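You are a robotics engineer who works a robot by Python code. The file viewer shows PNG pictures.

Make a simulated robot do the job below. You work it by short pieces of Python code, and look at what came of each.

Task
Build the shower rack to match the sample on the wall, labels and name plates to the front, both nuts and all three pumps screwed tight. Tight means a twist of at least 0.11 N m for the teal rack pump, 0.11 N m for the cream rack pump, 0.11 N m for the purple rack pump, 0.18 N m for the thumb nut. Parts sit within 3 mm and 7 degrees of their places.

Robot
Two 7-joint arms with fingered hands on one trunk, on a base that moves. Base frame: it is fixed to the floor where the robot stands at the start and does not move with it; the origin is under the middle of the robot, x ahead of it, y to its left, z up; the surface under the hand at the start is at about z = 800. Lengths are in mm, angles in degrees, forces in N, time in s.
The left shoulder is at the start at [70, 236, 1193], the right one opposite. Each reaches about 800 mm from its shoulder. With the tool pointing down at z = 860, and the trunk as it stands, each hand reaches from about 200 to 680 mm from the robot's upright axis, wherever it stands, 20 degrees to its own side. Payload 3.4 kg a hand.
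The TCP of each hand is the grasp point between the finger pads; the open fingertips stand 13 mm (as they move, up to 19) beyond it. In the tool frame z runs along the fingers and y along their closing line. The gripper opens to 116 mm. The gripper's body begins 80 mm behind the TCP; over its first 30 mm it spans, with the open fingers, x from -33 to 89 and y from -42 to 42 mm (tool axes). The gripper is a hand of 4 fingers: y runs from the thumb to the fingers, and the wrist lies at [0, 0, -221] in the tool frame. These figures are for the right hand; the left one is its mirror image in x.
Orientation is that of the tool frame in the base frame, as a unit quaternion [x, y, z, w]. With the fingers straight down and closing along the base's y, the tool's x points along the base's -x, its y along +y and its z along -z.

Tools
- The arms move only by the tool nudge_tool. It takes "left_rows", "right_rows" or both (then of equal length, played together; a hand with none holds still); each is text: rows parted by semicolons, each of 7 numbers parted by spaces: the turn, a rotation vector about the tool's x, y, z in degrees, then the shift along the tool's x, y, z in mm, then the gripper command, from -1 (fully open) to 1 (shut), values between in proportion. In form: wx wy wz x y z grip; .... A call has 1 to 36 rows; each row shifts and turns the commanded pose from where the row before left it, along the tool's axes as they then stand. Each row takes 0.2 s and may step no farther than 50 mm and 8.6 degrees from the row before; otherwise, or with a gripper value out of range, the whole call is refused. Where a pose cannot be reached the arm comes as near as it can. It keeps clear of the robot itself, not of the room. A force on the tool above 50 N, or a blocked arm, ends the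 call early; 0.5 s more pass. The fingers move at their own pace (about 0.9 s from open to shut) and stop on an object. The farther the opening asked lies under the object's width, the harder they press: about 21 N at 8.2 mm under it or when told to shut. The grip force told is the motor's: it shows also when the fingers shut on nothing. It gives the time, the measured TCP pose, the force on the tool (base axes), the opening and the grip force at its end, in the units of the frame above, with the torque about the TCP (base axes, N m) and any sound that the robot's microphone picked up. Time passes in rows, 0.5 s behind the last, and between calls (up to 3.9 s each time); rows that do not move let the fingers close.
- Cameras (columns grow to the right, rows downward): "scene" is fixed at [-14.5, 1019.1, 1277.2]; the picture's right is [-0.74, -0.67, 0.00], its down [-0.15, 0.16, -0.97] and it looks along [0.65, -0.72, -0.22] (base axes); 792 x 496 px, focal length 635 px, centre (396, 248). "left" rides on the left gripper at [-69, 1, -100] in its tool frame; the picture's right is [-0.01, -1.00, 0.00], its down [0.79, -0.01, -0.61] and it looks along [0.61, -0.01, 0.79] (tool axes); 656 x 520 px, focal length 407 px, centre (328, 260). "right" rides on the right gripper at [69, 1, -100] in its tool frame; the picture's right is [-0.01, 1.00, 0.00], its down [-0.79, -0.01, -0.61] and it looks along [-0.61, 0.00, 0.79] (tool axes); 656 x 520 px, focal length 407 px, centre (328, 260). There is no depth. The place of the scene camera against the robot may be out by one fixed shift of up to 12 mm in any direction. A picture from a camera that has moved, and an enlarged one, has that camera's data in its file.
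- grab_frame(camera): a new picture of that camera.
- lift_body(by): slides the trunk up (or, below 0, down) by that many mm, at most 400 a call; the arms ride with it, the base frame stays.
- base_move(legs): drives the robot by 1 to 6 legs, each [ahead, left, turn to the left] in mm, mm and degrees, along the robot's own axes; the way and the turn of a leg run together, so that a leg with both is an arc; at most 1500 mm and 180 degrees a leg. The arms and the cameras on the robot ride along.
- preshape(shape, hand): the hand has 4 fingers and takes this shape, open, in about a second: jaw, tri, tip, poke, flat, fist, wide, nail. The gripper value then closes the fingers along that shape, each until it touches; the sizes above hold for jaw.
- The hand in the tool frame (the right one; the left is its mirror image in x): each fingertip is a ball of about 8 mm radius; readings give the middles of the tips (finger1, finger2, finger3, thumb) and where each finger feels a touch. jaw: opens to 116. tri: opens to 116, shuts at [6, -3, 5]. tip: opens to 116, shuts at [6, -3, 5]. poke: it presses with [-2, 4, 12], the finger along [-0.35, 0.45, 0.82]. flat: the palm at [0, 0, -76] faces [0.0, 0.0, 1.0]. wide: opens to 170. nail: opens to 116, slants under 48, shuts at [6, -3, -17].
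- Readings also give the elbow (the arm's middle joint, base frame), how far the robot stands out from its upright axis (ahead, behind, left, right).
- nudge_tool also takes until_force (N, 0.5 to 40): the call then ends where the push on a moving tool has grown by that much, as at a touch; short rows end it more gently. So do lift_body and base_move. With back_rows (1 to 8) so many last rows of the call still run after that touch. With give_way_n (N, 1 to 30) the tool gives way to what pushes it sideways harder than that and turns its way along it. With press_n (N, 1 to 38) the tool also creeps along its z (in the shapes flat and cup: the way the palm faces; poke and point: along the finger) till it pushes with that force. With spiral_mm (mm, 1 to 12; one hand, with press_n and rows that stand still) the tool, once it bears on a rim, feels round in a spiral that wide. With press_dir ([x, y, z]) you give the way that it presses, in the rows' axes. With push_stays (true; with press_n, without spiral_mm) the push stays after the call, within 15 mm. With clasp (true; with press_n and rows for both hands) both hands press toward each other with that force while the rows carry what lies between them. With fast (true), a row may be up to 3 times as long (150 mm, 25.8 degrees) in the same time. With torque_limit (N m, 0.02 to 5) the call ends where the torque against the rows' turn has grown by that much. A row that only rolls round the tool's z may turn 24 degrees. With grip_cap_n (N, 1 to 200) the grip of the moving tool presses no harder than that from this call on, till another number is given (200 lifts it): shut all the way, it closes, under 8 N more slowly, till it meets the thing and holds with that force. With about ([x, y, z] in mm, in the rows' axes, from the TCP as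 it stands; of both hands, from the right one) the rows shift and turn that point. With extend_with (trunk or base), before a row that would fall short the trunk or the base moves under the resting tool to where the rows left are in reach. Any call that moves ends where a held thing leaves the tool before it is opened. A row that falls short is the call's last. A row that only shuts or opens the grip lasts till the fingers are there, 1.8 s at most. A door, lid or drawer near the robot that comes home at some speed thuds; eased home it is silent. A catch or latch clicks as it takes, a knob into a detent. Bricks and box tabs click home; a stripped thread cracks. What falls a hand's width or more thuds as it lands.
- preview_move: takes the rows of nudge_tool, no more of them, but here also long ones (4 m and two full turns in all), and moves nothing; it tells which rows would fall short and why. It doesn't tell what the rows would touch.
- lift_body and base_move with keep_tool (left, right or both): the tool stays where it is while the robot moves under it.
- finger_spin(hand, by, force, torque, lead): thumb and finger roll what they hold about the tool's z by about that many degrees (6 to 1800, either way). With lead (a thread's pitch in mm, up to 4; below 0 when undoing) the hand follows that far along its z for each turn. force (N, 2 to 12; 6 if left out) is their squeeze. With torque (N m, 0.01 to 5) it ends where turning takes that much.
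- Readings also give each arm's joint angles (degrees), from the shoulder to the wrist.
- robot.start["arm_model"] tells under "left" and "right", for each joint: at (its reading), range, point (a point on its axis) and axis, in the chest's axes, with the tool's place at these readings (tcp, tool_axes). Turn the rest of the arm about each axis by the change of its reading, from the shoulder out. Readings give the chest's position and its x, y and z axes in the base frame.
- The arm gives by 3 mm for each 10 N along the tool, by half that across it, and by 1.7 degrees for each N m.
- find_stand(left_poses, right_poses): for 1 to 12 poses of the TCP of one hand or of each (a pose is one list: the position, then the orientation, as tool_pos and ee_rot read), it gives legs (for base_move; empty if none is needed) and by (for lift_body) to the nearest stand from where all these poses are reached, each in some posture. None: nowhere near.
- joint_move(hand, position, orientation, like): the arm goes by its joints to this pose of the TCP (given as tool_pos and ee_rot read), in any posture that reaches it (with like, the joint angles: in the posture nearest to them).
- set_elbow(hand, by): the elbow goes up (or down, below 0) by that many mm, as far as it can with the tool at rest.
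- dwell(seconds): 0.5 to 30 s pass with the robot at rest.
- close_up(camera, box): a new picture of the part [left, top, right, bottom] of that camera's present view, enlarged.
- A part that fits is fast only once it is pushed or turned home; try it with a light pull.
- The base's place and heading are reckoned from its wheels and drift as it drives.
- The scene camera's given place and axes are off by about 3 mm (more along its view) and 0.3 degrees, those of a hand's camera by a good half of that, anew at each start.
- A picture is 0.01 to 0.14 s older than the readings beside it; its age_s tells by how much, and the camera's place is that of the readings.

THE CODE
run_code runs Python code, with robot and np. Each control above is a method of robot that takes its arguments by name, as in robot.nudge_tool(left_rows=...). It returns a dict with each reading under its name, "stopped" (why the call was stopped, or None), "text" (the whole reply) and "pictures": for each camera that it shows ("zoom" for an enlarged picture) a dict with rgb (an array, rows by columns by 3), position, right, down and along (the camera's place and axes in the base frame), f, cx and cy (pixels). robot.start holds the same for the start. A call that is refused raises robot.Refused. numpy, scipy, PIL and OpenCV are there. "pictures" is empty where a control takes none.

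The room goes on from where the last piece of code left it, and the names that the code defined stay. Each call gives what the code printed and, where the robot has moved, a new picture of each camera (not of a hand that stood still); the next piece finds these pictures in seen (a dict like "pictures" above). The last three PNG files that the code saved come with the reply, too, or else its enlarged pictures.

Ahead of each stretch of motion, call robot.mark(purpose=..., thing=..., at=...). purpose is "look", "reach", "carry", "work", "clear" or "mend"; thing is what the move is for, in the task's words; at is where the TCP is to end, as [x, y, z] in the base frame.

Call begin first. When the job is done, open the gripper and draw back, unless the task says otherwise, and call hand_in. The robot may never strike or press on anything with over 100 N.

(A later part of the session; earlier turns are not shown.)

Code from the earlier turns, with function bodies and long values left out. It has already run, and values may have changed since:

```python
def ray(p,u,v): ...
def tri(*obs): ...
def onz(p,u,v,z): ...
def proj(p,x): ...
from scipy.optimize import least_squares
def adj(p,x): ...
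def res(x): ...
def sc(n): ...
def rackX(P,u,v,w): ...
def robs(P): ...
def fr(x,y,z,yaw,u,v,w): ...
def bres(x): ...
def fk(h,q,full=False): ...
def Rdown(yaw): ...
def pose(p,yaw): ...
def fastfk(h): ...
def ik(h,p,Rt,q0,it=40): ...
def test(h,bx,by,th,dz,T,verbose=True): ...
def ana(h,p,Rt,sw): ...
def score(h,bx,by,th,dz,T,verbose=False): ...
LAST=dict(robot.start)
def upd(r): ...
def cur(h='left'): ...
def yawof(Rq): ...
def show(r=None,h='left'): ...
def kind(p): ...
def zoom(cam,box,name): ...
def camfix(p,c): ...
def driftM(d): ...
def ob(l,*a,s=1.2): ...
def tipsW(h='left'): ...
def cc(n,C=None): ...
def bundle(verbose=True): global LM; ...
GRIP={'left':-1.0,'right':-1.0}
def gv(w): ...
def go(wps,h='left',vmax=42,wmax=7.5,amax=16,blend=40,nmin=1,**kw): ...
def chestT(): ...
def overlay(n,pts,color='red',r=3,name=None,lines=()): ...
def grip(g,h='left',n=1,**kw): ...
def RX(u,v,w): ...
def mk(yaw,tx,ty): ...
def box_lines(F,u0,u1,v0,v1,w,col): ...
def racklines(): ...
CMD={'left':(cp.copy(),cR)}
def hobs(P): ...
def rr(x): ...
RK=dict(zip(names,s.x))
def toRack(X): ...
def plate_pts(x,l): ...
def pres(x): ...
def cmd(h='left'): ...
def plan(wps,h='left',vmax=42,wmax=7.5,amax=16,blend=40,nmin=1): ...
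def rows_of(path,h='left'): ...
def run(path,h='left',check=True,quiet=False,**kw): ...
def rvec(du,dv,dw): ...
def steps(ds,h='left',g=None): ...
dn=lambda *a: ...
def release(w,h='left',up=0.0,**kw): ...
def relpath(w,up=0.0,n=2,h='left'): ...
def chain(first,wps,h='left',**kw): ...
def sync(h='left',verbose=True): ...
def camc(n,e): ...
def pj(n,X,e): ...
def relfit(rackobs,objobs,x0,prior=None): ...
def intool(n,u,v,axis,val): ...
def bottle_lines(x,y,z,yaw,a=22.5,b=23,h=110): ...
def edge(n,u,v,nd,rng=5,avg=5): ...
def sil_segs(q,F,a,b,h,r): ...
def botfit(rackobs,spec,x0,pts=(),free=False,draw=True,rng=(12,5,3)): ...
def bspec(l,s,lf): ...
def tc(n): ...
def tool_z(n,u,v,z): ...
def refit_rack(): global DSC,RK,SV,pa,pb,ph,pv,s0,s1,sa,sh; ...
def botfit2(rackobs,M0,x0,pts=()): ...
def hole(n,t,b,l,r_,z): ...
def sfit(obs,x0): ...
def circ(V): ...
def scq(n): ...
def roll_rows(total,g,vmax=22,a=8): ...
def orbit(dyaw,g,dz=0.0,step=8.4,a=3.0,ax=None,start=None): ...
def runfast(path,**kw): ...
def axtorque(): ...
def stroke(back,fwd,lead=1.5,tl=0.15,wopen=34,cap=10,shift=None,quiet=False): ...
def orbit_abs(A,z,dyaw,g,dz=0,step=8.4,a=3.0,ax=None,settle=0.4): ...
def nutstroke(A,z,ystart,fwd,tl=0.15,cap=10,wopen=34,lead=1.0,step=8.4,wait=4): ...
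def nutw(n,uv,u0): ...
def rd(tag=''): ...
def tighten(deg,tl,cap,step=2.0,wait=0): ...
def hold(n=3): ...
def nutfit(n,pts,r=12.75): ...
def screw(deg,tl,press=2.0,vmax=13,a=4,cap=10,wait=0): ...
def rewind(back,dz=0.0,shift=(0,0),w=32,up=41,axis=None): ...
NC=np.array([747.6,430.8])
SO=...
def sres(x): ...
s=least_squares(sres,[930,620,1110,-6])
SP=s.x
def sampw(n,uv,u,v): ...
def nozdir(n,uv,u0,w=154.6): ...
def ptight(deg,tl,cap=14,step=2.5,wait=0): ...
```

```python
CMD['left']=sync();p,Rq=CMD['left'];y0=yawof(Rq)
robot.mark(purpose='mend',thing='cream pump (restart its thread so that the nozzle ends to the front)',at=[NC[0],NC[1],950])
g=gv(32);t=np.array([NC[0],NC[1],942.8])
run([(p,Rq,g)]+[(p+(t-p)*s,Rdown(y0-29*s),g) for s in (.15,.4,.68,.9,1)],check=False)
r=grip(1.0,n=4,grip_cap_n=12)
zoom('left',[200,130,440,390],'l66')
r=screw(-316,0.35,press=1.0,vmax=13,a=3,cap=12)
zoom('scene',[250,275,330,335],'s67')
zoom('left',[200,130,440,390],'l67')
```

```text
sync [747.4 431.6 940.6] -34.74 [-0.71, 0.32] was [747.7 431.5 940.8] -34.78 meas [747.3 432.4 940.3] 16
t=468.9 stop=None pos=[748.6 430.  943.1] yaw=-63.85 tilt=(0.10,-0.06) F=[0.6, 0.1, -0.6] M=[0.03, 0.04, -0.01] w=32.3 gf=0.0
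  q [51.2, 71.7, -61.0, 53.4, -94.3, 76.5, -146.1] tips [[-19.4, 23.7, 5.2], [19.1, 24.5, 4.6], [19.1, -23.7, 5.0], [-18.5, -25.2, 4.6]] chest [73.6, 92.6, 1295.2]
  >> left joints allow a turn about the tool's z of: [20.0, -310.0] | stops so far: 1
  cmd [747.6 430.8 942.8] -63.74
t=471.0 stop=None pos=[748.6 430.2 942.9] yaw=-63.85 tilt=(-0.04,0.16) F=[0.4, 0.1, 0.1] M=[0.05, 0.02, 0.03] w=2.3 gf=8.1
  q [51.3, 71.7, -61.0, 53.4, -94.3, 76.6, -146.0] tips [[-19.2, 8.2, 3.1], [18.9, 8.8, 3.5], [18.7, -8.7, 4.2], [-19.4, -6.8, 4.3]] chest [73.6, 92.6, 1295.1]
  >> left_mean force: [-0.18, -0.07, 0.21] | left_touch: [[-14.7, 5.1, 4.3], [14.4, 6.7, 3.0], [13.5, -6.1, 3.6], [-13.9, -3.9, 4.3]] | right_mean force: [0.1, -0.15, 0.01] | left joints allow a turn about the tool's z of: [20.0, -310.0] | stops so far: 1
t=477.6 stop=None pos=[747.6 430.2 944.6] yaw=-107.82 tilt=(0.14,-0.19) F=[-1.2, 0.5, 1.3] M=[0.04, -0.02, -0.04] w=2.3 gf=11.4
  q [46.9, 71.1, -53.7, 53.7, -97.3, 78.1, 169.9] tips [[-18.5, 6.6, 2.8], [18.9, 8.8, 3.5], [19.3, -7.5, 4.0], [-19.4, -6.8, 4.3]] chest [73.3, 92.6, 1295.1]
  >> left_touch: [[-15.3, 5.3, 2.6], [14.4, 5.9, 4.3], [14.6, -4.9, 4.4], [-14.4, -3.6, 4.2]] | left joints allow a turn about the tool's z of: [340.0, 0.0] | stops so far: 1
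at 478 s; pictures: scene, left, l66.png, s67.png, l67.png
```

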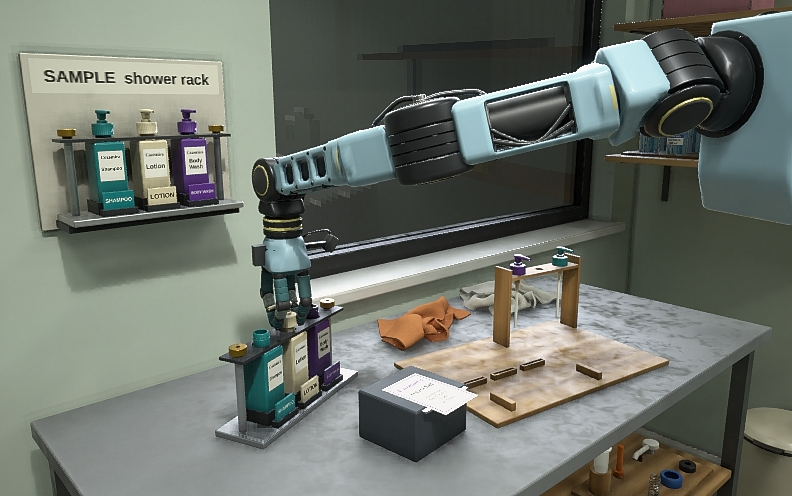

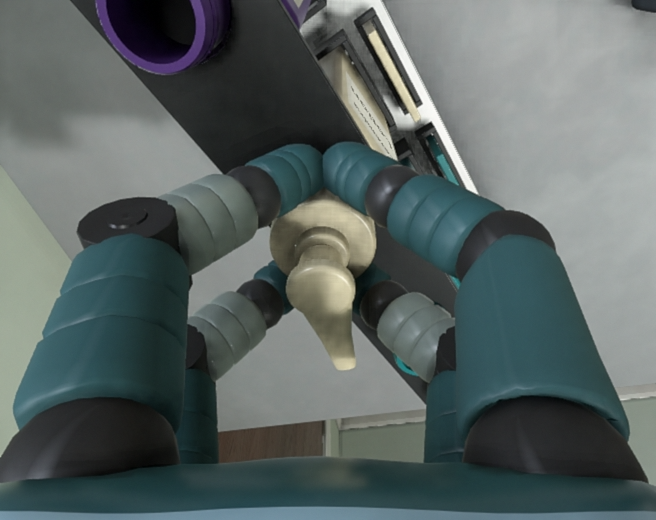

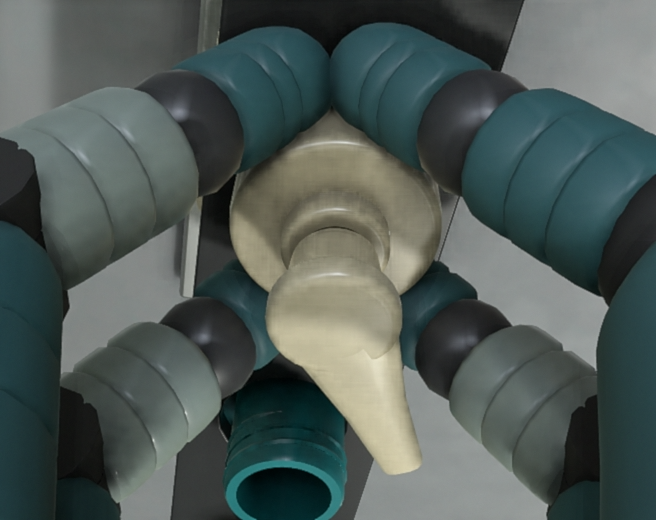

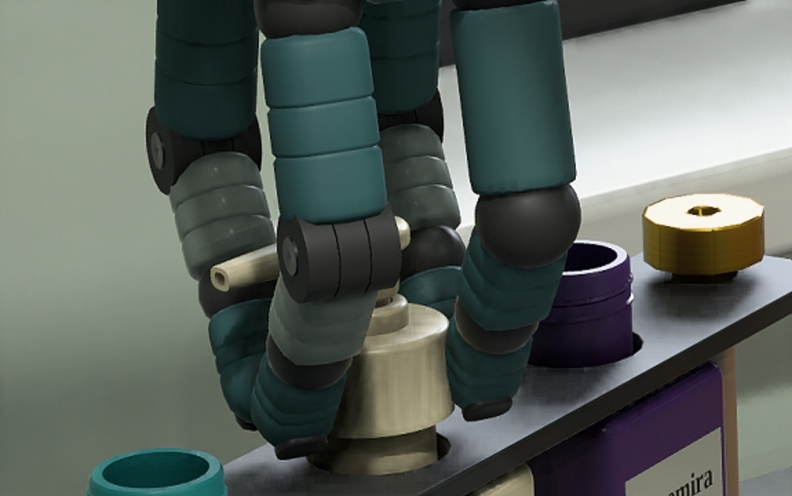

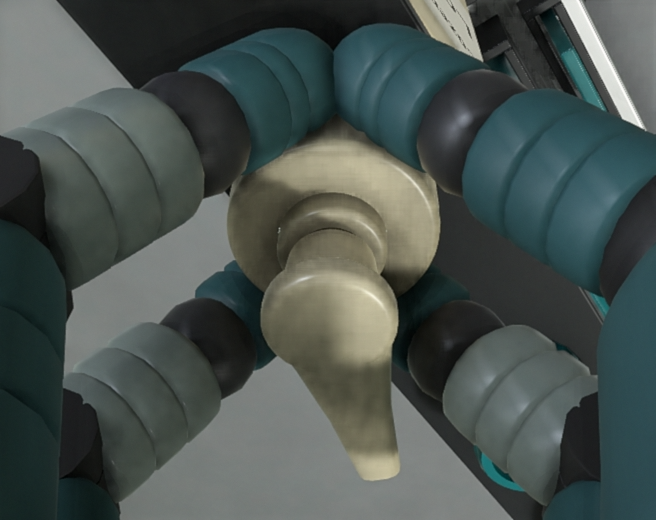

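```python
def phi(n,tip,head):
    a=tool_z(n,*tip,-19.5);b=tool_z(n,*head,-22.5);d=a-b;return np.degrees(np.arctan2(d[1],d[0]))
print(phi('l67',(380,474),(329,320)),phi('l66',(403,468),(334,322)),phi('l65',(325,480),(366,320)),phi('l64',(294,476),(352,320)),phi('l61',(17,365),(357,402)))
r=rewind(-335,dz=0.8,axis=NC)
r=grip(1.0,n=4,grip_cap_n=10)
zoom('left',[200,130,440,390],'l68')
r=screw(-262,0.2,press=1.0,vmax=13,a=4,cap=10)
zoom('scene',[250,275,330,335],'s69')
zoom('left',[200,130,440,390],'l69')
```

```text
-12.77648112838351 -18.111220900418804 8.553155254927443 13.571352597856205 93.35496097216411
t=483.8 stop=None pos=[746.3 429.5 945.3] yaw=-82.62 tilt=(-0.16,-0.01) F=[0.6, 0.6, -0.8] M=[0.0, -0.01, 0.01] w=33.0 gf=0.1
  q [48.1, 71.5, -55.7, 54.2, -96.7, 78.1, -164.4] tips [[-19.0, 23.5, 4.7], [19.6, 24.2, 4.8], [18.9, -24.2, 3.9], [-18.9, -23.8, 5.2]] chest [73.6, 92.6, 1295.2]
  >> left joints allow a turn about the tool's z of: [0.0, -330.0] | stops so far: 1
t=485.7 stop=None pos=[746.5 429.8 945. ] yaw=-82.62 tilt=(-0.17,0.15) F=[0.5, 0.6, 0.2] M=[0.02, -0.02, -0.03] w=3.6 gf=6.9
  q [48.1, 71.5, -55.7, 54.3, -96.7, 78.0, -164.4] tips [[-18.6, 7.9, 4.2], [19.9, 11.3, 3.8], [19.2, -12.9, 4.6], [-19.6, -6.4, 4.4]] chest [73.8, 92.7, 1295.1]
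  >> left_mean force: [0.07, 0.03, 0.3] | left_touch: [[-14.1, 3.9, 3.9], [12.9, 9.1, 4.3], [14.4, -7.1, 3.8], [-14.6, -3.5, 3.8]] | right_mean force: [0.01, 0.15, -0.08] | left joints allow a turn about the tool's z of: [0.0, -330.0] | stops so far: 1
t=490.9 stop=None pos=[746.9 430.5 946.5] yaw=179.54 tilt=(-0.11,0.12) F=[-0.2, -1.2, 0.4] M=[0.0, -0.01, 0.02] w=2.9 gf=10.0
  q [44.6, 70.8, -49.4, 54.4, -99.4, 79.6, 97.6] tips [[-18.9, 6.3, 3.4], [18.1, 10.3, 4.7], [19.0, -11.1, 4.2], [-19.6, -6.4, 4.4]] chest [73.5, 92.5, 1295.1]
  >> left_touch: [[-14.7, 3.6, 4.4], [14.4, 8.0, 4.2], [13.9, -8.6, 4.1], [-15.1, -3.1, 3.8]] | left joints allow a turn about the tool's z of: [270.0, -70.0] | stops so far: 1
at 491 s; pictures: scene, left, l68.png, s69.png, l69.png
```

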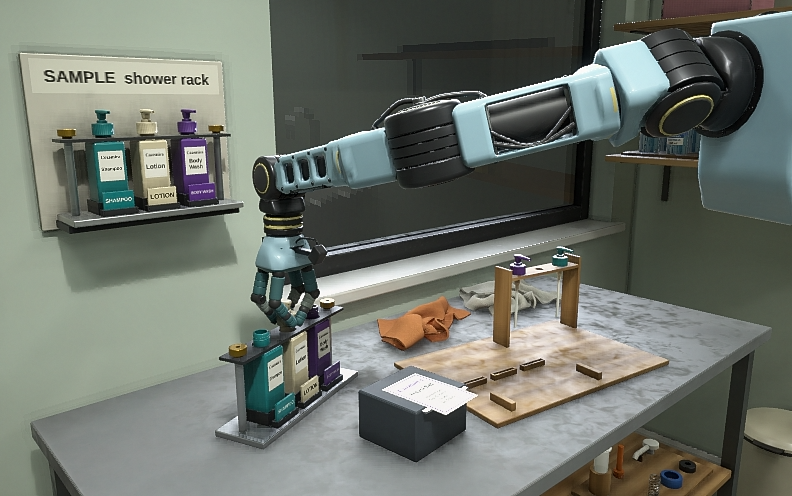

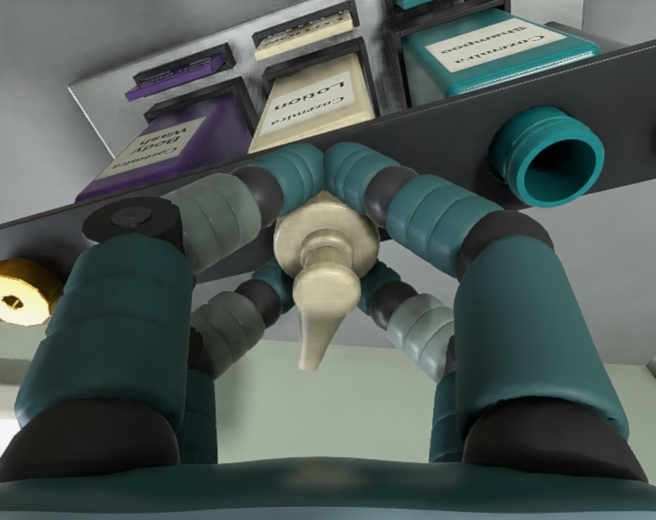

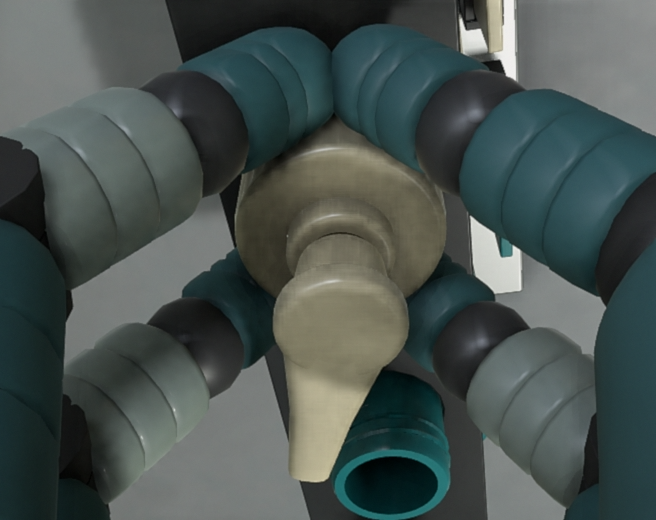

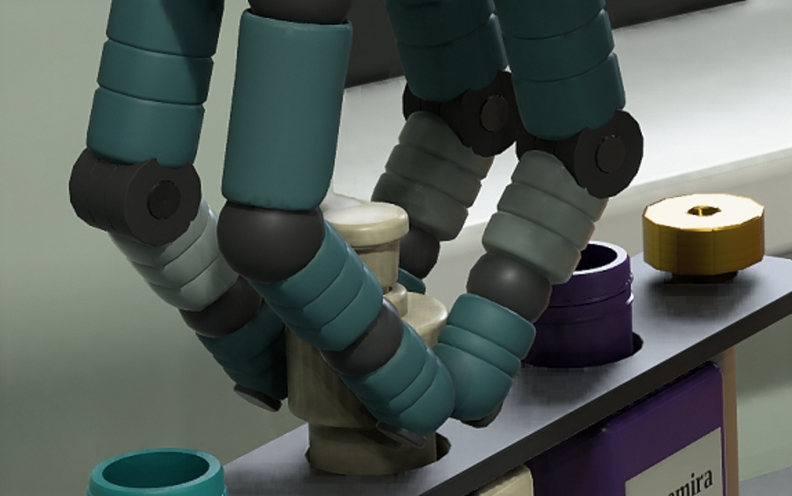

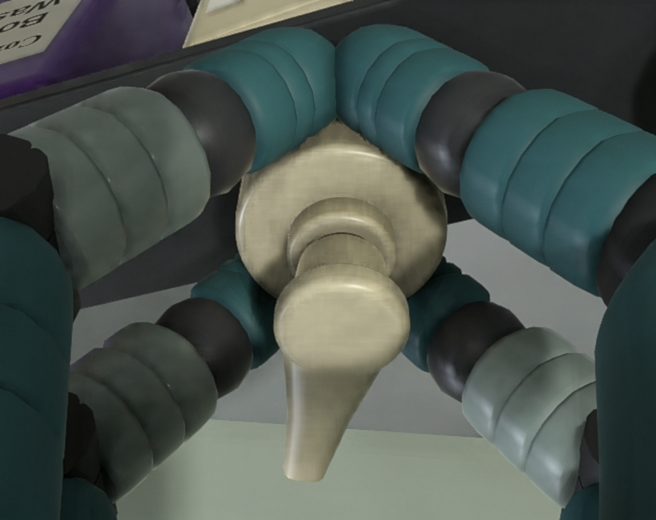

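```python
ph_=phi('l69',(303,475),(342,322));print(ph_,yawof(cur()[1])+180-ph_)
r=run(steps([[0,0,x] for x in (1,1.2,1.5,1.5,1)]),until_force=3,check=False)
zoom('scene',[250,275,330,335],'s70')
```

```text
9.547600695724993 349.99392092670985
t=492.3 stop=None pos=[746.8 429.8 953.1] yaw=179.54 tilt=(-0.11,0.12) F=[0.2, -0.1, -0.1] M=[0.01, -0.02, -0.03] w=2.9 gf=10.3
  q [44.8, 71.3, -49.3, 55.3, -99.3, 80.2, 97.9] tips [[-18.9, 6.3, 3.4], [18.1, 10.3, 4.7], [19.0, -11.1, 4.2], [-19.6, -6.4, 4.4]] chest [73.7, 92.6, 1295.1]
  >> left_touch: [[-15.2, 4.0, 4.3], [14.4, 7.7, 4.5], [13.7, -8.1, 4.0], [-15.8, -3.2, 4.2]] | left joints allow a turn about the tool's z of: [270.0, -70.0] | stops so far: 1
  cmd [747.4 430.  953.3] 179.37
at 492 s; pictures: scene, left, s70.png
```

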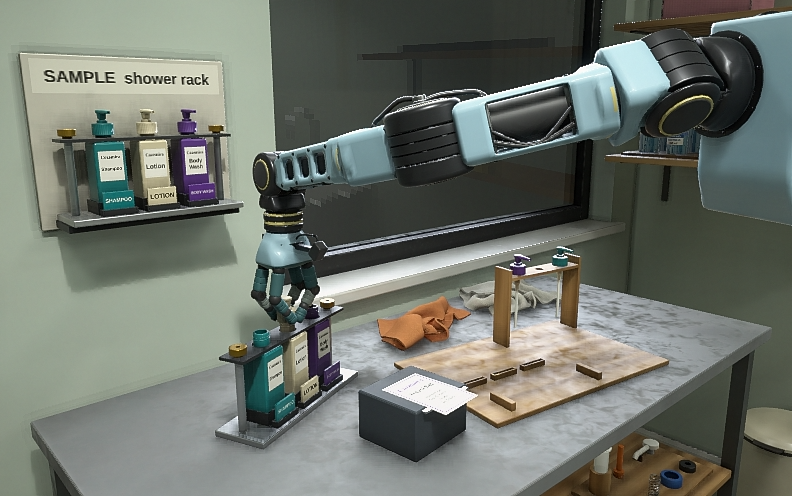

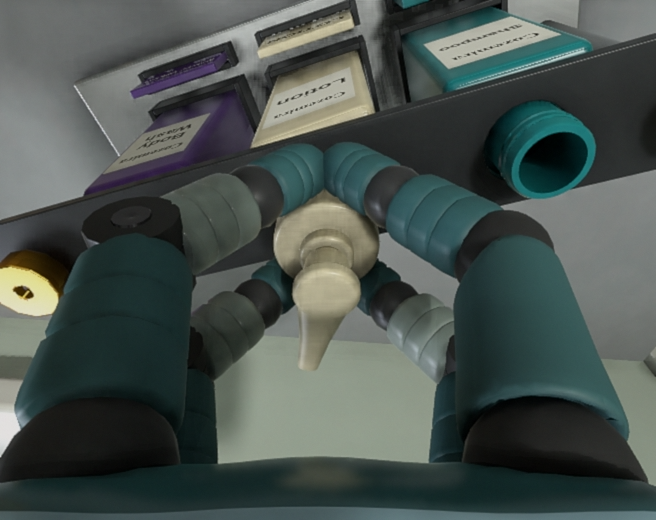

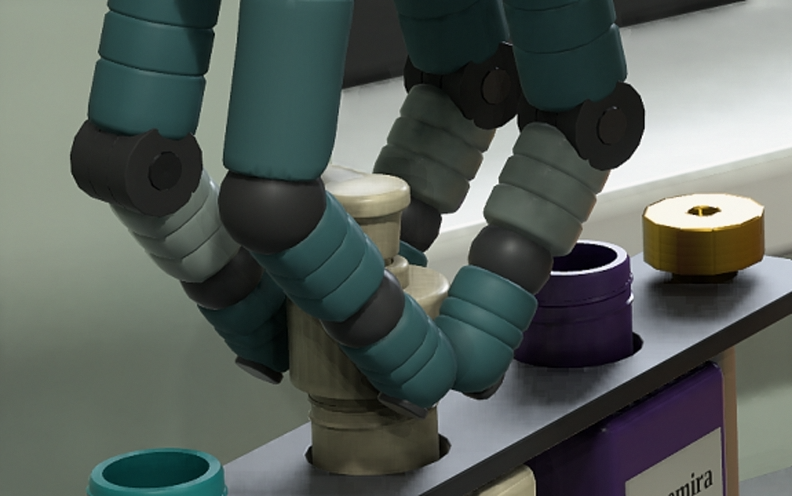

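```python
p,Rq=CMD['left'];y0=yawof(Rq);t=np.array([NC[0]+0.2,NC[1]-0.2,p[2]])
path=plan([(t,y0+36)],wmax=8,amax=25)
run(path,quiet=True)
r=run(steps(dn(1.5,1.5,1.2,1.2,1,1,1,0.8,0.8)),until_force=2.5)
zoom('left',[200,130,440,390],'l71');zoom('scene',[250,275,330,335],'s71')
Y_START=yawof(cur()[1])
p,_=cur();robot.mark(purpose='work',thing='cream pump',at=[p[0],p[1],942])
r=screw(300,0.12)
zoom('scene',[250,275,330,335],'s72')
```

```text
t=496.1 stop=stopped in row 8 (left hand): the force on the tool changed by as much as was asked; the commanded pose now lies on the row's line, as far along as the tool got pos=[746.8 429.4 948.3] yaw=-144.83 tilt=(-0.29,-0.21) F=[-0.5, 0.1, 0.9] M=[0.03, -0.01, 0.0] w=2.9 gf=10.2
  q [43.9, 70.6, -48.3, 54.3, -99.5, 79.8, 132.9] tips [[-18.9, 6.3, 3.4], [18.1, 10.3, 4.7], [19.0, -11.1, 4.2], [-19.6, -6.4, 4.4]] chest [73.6, 92.5, 1295.1]
  >> left_touch: [[-15.7, 3.7, 4.1], [14.2, 6.3, 4.2], [13.6, -7.6, 3.9], [-14.6, -2.7, 3.6]] | left joints allow a turn about the tool's z of: [300.0, -40.0] | stops so far: 1 | stopped in row 8 (left hand): the force on the tool changed by as much as was asked; the commanded pose now lies on the row's line, as far along as the tool got
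  cmd [746.8 429.4 948.3] -144.83
t=501.9 stop=None pos=[746.3 430.1 943.8] yaw=-84.73 tilt=(0.01,-0.16) F=[0.4, 0.1, 1.8] M=[0.04, 0.01, 0.02] w=2.4 gf=9.2
  q [46.6, 71.2, -53.6, 54.0, -97.2, 78.0, -166.8] tips [[-18.9, 6.3, 3.4], [19.3, 9.4, 3.8], [19.0, -11.1, 4.2], [-19.6, -6.4, 4.4]] chest [73.4, 92.4, 1295.2]
  >> left_touch: [[-14.9, 3.8, 4.1], [13.8, 6.9, 4.3], [13.5, -8.2, 3.7], [-16.2, -2.0, 2.1]] | left joints allow a turn about the tool's z of: [0.0, -340.0] | stops so far: 1
at 502 s; pictures: scene, left, l71.png, s71.png, s72.png
```

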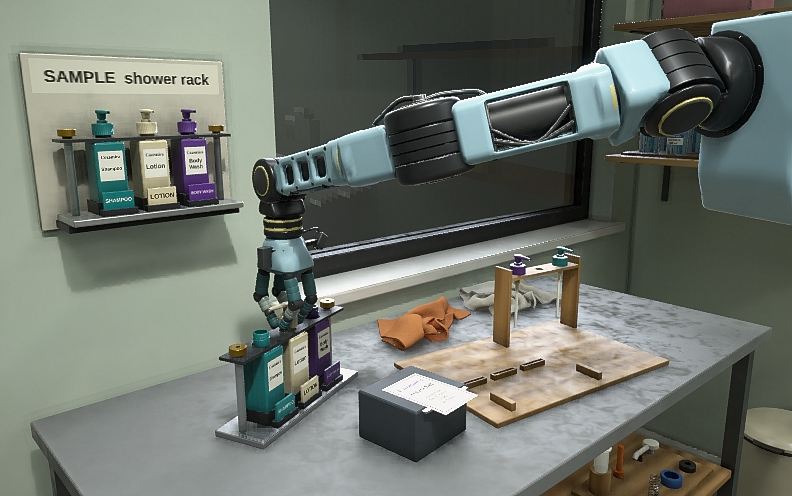

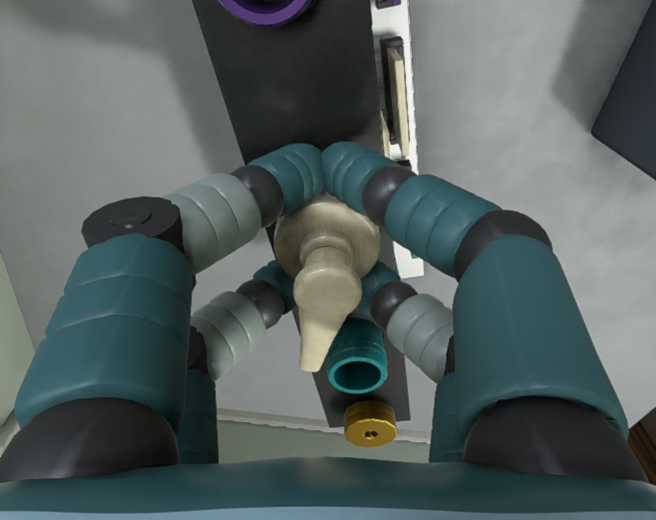

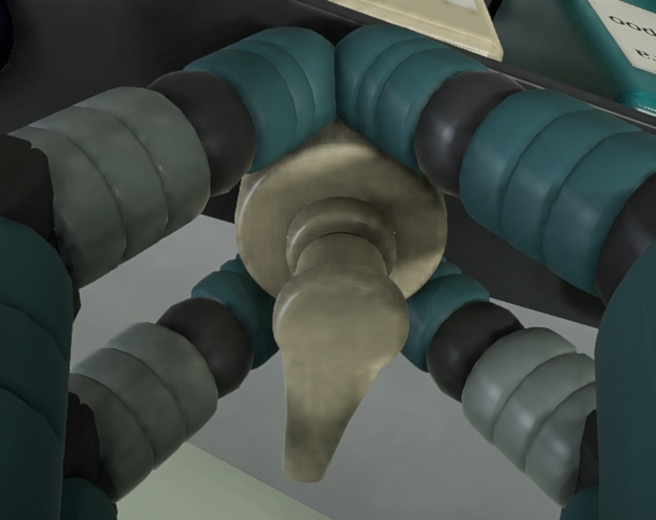

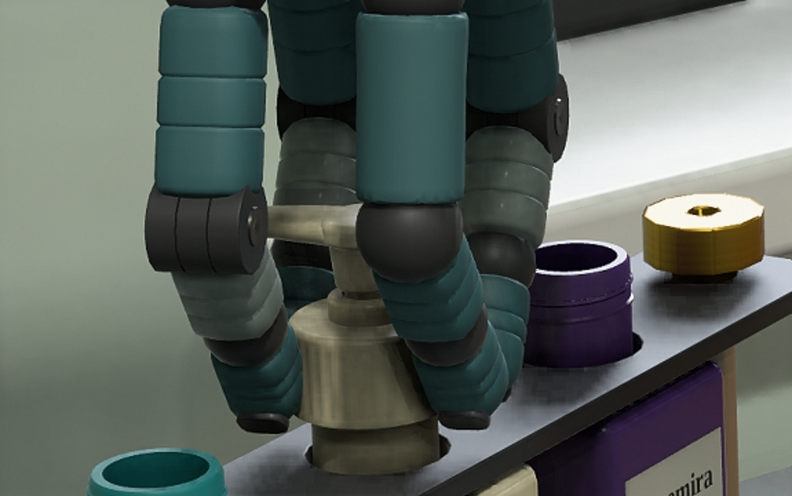

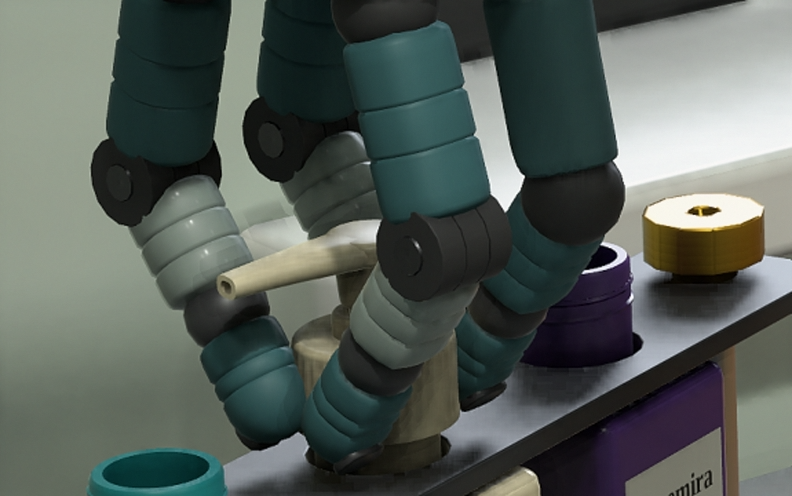

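```python
import inspect
print(LAST['text'])
zoom('scene',[250,275,330,335],'a');zoom('left',[200,130,440,390],'b')
```

```text
t: 501.9
left_tool_pos: [746.3, 430.1, 943.8]
left_ee_rot: [0.674, 0.739, -0.001, 0.001]
left_force: [0.4, 0.1, 1.8]
left_moment: [0.04, 0.01, 0.02]
left_grip_width: 2.4
left_finger_force: 9.2
left_shape: tip
left_fingertips: [[-18.9, 6.3, 3.4], [19.3, 9.4, 3.8], [19.0, -11.1, 4.2], [-19.6, -6.4, 4.4]]
left_touch: [[-14.9, 3.8, 4.1], [13.8, 6.9, 4.3], [13.5, -8.2, 3.7], [-16.2, -2.0, 2.1]]
left_joint angles: [46.6, 71.2, -53.6, 54.0, -97.2, 78.0, -166.8]
left_elbow: [446.2, 442.9, 1235.0]
right_tool_pos: [289.5, -303.1, 1175.9]
right_ee_rot: [0.247, 0.969, -0.001, -0.001]
right_force: [-1.1, -0.4, -0.6]
right_moment: [0.0, 0.01, -0.02]
right_grip_width: 115.8
right_finger_force: 0.1
right_shape: jaw
right_fingertips: [[19.1, 66.1, 5.1], [-19.2, 66.7, 4.8], [-18.8, -66.4, 5.7], [19.3, -66.2, 4.8]]
right_joint angles: [95.3, 67.3, -75.6, 123.4, 102.6, -104.8, -32.0]
right_elbow: [20.9, -422.2, 1314.2]
left joints allow a turn about the tool's z of: [0.0, -340.0]
trunk travel left (down, up): [-802.0, 138.0]
robot x, y, heading: [70.8, 90.0, -28.5]
stands out: [494.0, 263.0, 671.0, 544.0]
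chest position: [73.4, 92.4, 1295.2]
chest axes: [[0.878, -0.4787, -0.0021], [0.4787, 0.878, -0.0006], [0.0021, -0.0005, 1.0]]
stops so far: 1
at 502 s; pictures: a.png, b.png
```

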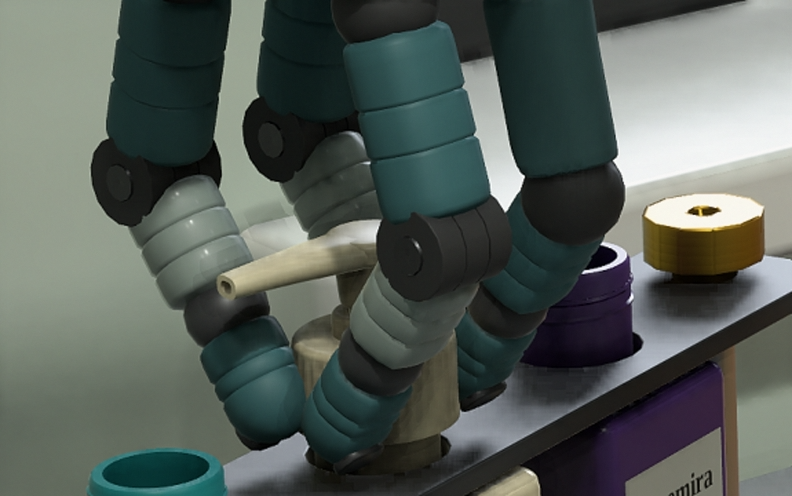

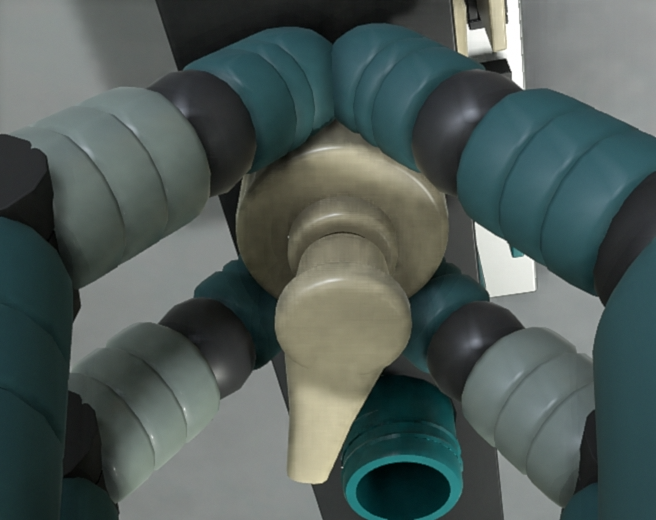

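```python
robot.mark(purpose='work',thing='cream rack pump',at=[747.6,430.8,943.6])
rewind(333,dz=0.5,axis=NC)
zoom('left',[200,130,440,390],'b');zoom('scene',[250,275,330,335],'a')
```

```text
t=508.2 stop=None pos=[746.6 430.1 943.9] yaw=-111.76 tilt=(-0.22,-0.29) F=[0.0, -0.1, 0.2] M=[0.0, 0.02, -0.01] w=33.3 gf=0.1
  q [41.9, 69.5, -44.7, 53.5, -101.5, 80.4, 165.5] tips [[-19.2, 23.7, 3.6], [19.0, 24.7, 5.0], [19.2, -24.3, 3.9], [-17.5, -25.5, 3.7]] chest [73.6, 92.6, 1295.2]
  >> left joints allow a turn about the tool's z of: [330.0, 0.0] | stops so far: 1
at 508 s; pictures: scene, left, b.png, a.png
```

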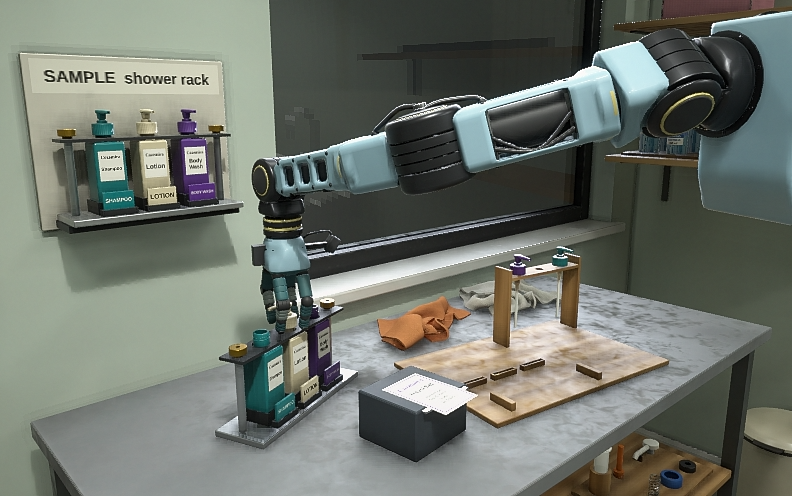

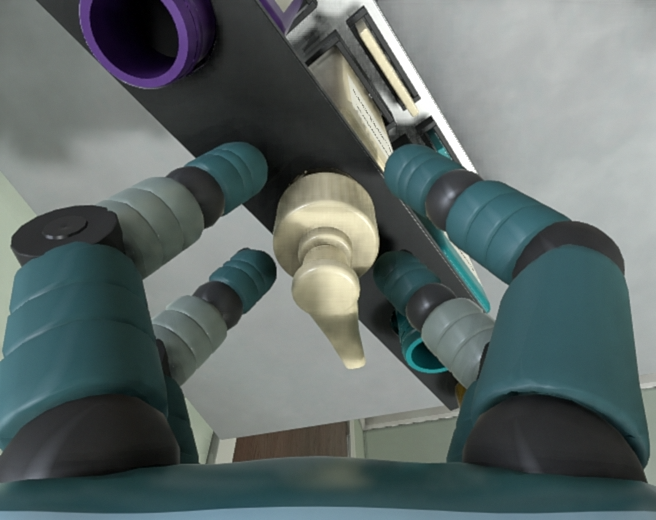

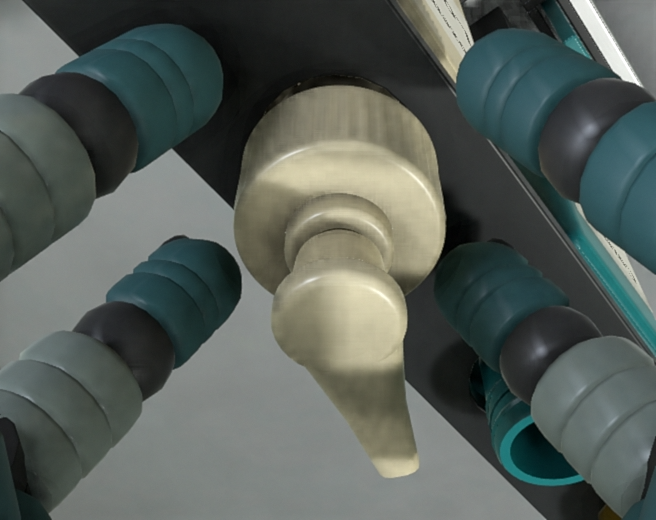

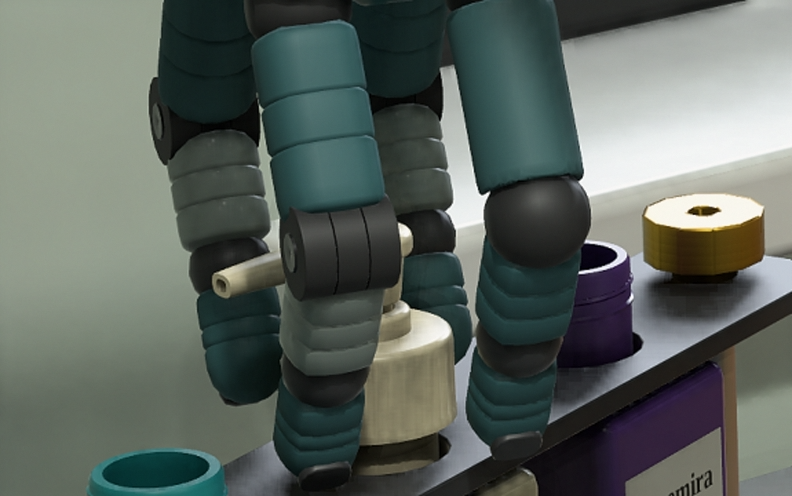

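```python
print(phi('b',(398,470),(340,315)))
grip(1.0,n=4,grip_cap_n=10)
r=screw(232,0.11)
zoom('left',[200,130,440,390],'b');zoom('scene',[250,275,330,335],'a')
```

```text
-14.967616734506464
t=510.1 stop=None pos=[747.3 431.  943.6] yaw=-111.76 tilt=(-0.19,-0.13) F=[-1.0, 0.6, 0.6] M=[-0.01, -0.01, 0.03] w=1.5 gf=10.0
  q [41.9, 69.4, -44.7, 53.5, -101.6, 80.4, 165.5] tips [[-19.1, 10.2, 4.4], [19.6, 7.1, 5.2], [19.4, -9.0, 3.9], [-18.6, -7.7, 5.2]] chest [73.7, 92.6, 1295.1]
  >> left_mean force: [-0.18, 0.32, 0.27] | left_touch: [[-14.4, 6.3, 3.6], [14.1, 4.9, 4.7], [14.1, -6.3, 4.4], [-14.2, -5.7, 3.9]] | right_mean force: [-0.04, -0.13, -0.03] | left joints allow a turn about the tool's z of: [330.0, 0.0] | stops so far: 1
t=514.9 stop=None pos=[746.  430.3 940.9] yaw=16.55 tilt=(-0.13,0.10) F=[1.0, 0.8, 1.8] M=[0.04, -0.03, 0.04] w=1.0 gf=9.8
  q [44.9, 70.4, -50.8, 53.7, -98.8, 78.5, -65.7] tips [[-19.1, 10.2, 4.4], [19.1, 4.9, 4.3], [18.9, -8.4, 4.3], [-20.3, -5.7, 3.2]] chest [73.3, 92.6, 1295.2]
  >> left_touch: [[-14.1, 6.2, 3.9], [14.1, 2.9, 3.9], [13.1, -6.4, 3.4], [-14.9, -4.3, 3.7]] | left joints allow a turn about the tool's z of: [100.0, -240.0] | stops so far: 1
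at 515 s; pictures: scene, left, b.png, a.png
```

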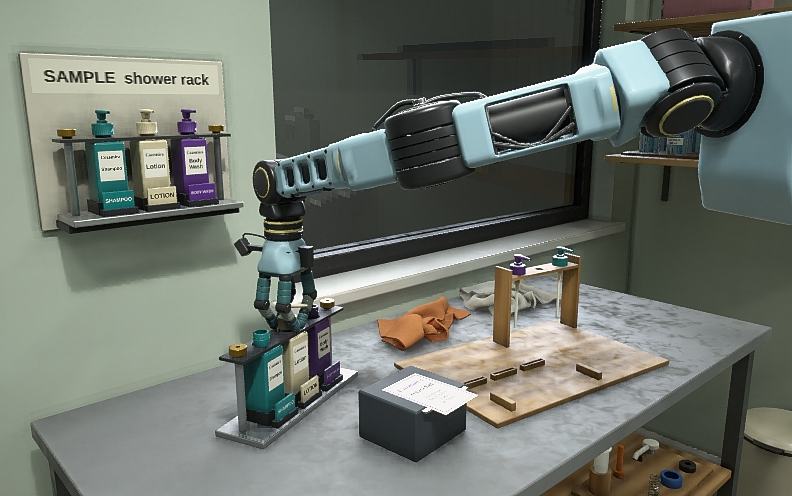

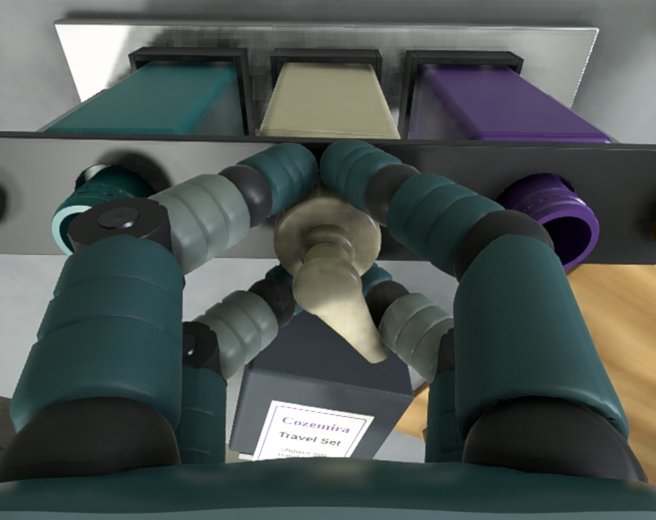

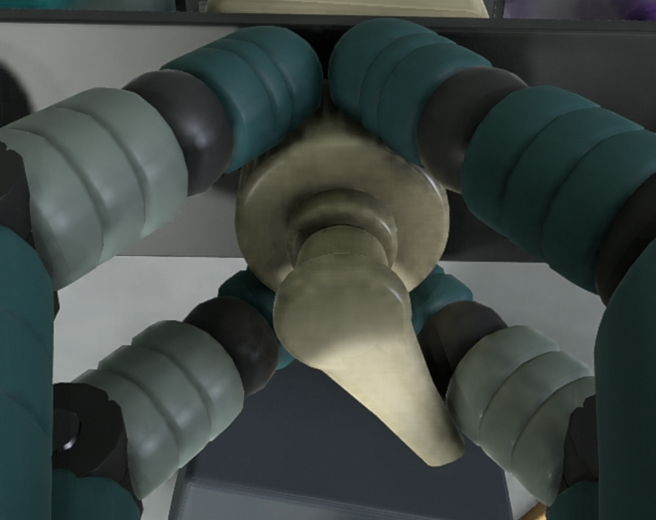

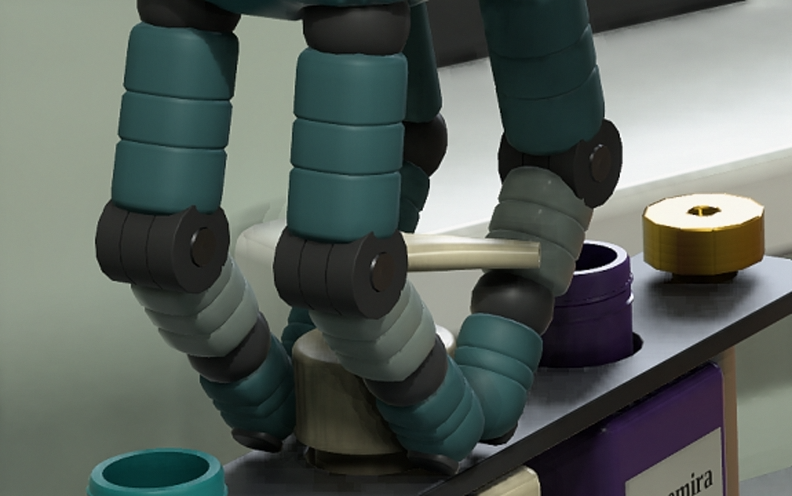

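```python
ph=phi('b',(445,455),(340,315));print('phi',ph,'world',yawof(cur()[1])+180-ph)
print('axis in tool',tool_z('b',341,308,-26))
print('nozdir',nozdir('a',(540,255),0))
CMD['left']=sync()
p,Rq=CMD['left']
y1=yawof(Rq)-ph
AX=np.array([-18.6,0,0]);R1=Rdown(y1);A=np.array([NC[0],NC[1],942.0]);t1=A-R1.apply(AX)
print(y1,t1)
path=[(p+[0,0,0.8],Rq,gv(30)),(p+[0,0,1.2],Rq,gv(42))]
CMD0=CMD['left'];CMD['left']=path[-1][:2];G0=GRIP['left'];GRIP['left']=gv(42)
path+=plan([(t1,y1,gv(42))],'left',42,7.5,16,40,4);CMD['left']=CMD0;GRIP['left']=G0
print(len(path))
robot.mark(purpose='work',thing='cream rack pump',at=t1.round(1).tolist())
run(path)
zoom('left',[200,100,440,360],'b');zoom('scene',[250,275,330,335],'a')
```

```text
phi -27.742965689961842 world 224.29464159261443
axis in tool [ -2.9  -0.7 -26. ]
nozdir (np.float64(227.96517834609685), np.float64(32.677318158144296))
sync [747.1 430.3 940.4] 16.29 [-0.25, 0.03] was [747.1 430.3 940.4] 16.29 meas [746.  430.3 940.9] 20
44.02900479478931 [734.2 417.9 942. ]
8
t=518.0 stop=None pos=[733.6 418.1 942.8] yaw=44.31 tilt=(0.06,0.15) F=[0.3, 0.6, -0.2] M=[0.03, 0.01, -0.02] w=41.7 gf=0.0
  q [40.9, 74.2, -50.3, 62.1, -96.9, 77.0, -32.9] tips [[-19.3, 29.1, 5.1], [19.1, 29.1, 5.8], [19.9, -28.8, 4.1], [-17.7, -29.6, 5.0]] chest [73.6, 92.6, 1295.2]
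  >> left joints allow a turn about the tool's z of: [140.0, -200.0] | stops so far: 1
  cmd [734.2 417.9 942. ] 44.03
at 518 s; pictures: scene, left, b.png, a.png
```

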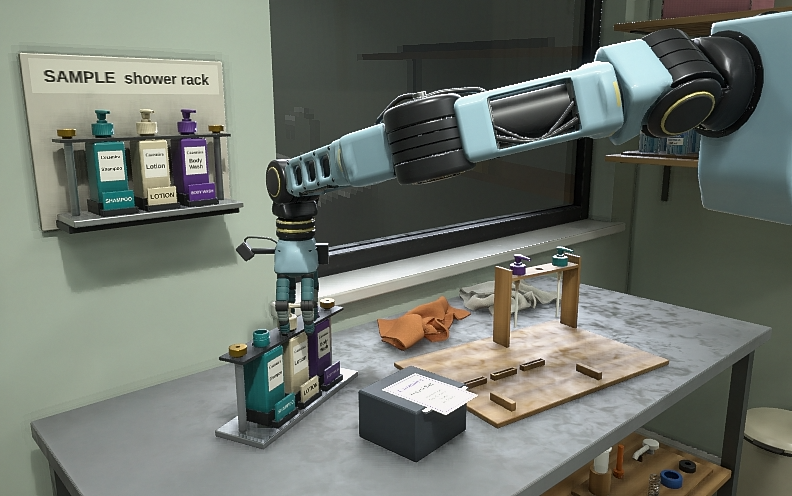

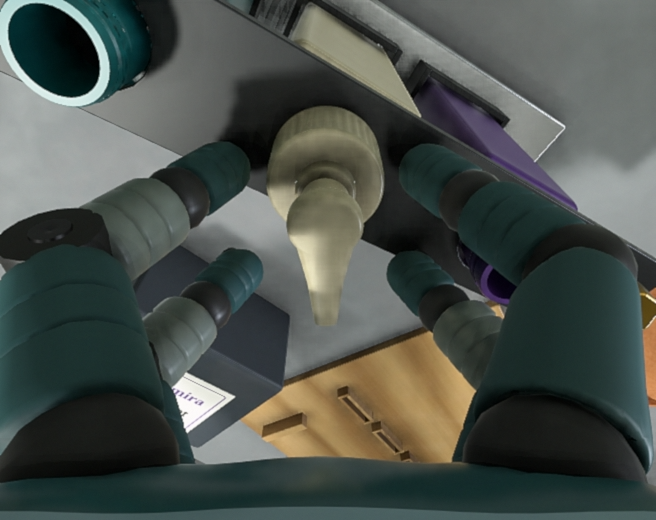

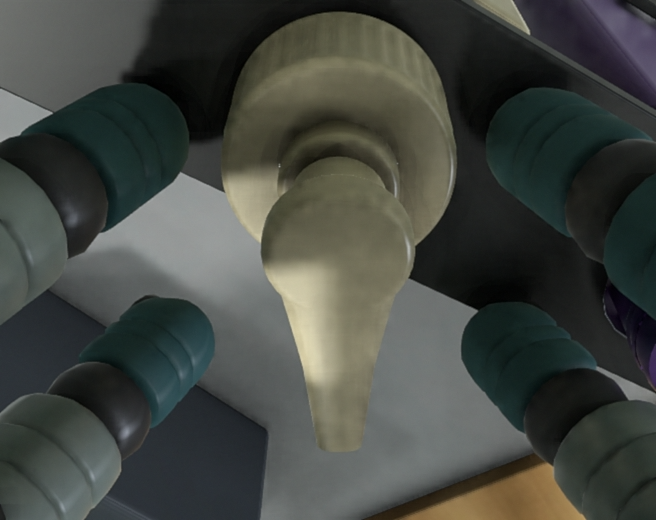

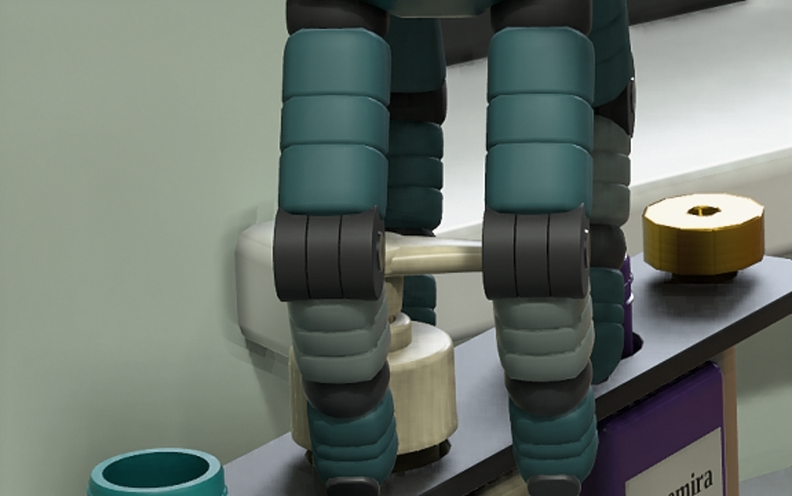

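```python
print(tool_z('b',339,165,-5.0),tool_z('b',222,165,-5.0),tool_z('b',456,165,-5.0),tool_z('b',338,250,-24))
T=tc('b')
for X in [(-19.3,29.1,5.1),(-17.7,-29.6,5),(-18.6,0,5),(-18.6,0,-5.7),(-34,0,11.3),(-34,0,-5.7)]:
    print(X,proj(T,np.array(X)))
p,Rq=cur();print(p+Rq.apply(AX),RX(0.2,-0.2,132))
```

```text
[-19.7  -0.2  -5. ] [-19.6  15.   -5. ] [-19.9 -15.5  -5. ] [-18.7  -0.2 -24. ]
(-19.3, 29.1, 5.1) [130.4 133.3]
(-17.7, -29.6, 5) [545.8 147.5]
(-18.6, 0, 5) [337.5 139.9]
(-18.6, 0, -5.7) [337.1 175.3]
(-34, 0, 11.3) [338.3  14.6]
(-34, 0, -5.7) [337.6  58.7]
[746.9 431.1 942.8] [748.1 431.2 942. ]
at 518 s; pictures: none, as the robot has not moved
```

```python
AX=np.array([-19.2,0,0])
robot.mark(purpose='work',thing='cream rack pump',at=[729.2,425.5,942.0])
grip(1.0,n=4,grip_cap_n=20);rd('gripped')
tighten(20,0.14,20,step=4.0)
zoom('left',[200,100,440,360],'b');zoom('scene',[250,275,330,335],'a')
```

```text
t=520.1 stop=None pos=[733.8 418.2 942.6] yaw=44.05 tilt=(0.11,0.04) F=[0.1, 0.2, 0.3] M=[0.01, 0.05, -0.04] w=16.7 gf=20.1
  q [40.9, 74.2, -50.3, 62.1, -96.9, 77.0, -33.0] tips [[-19.4, 21.2, 4.5], [19.4, 4.8, 4.0], [18.9, -5.8, 3.3], [-18.5, -19.6, 3.8]] chest [73.7, 92.6, 1295.1]
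  >> left_mean force: [-0.03, -0.03, 0.08] | left_touch: [[-17.8, 16.2, 3.8], -, -, [-20.7, -14.6, 3.9]] | right_mean force: [0.02, -0.01, 0.01] | left joints allow a turn about the tool's z of: [140.0, -200.0] | stops so far: 1
gripped t=520.1 z=942.6 yaw=44.0 F=[-0.  -0.   0.1] Mz=-0.04 axis torque=-0.040 gf=20.1 tips=[[-19.4, 21.2, 4.5], [19.4, 4.8, 4.0], [18.9, -5.8, 3.3], [-18.5, -19.6, 3.8]] stop=None
 t=522.2 z=941.4 yaw=24.5 F=[-0.2  0.1 -0.4] Mz=0.15 axis torque=0.147 gf=20.3 tips=[[-19.4, 21.2, 4.5], [19.5, 3.5, 3.5], [19.0, -5.5, 4.1], [-18.8, -18.8, 3.9]] stop=stopped in row 6 (left hand): the torque grew by the amount asked; the commanded pose is now the measured one
at 522 s; pictures: scene, left, b.png, a.png
```

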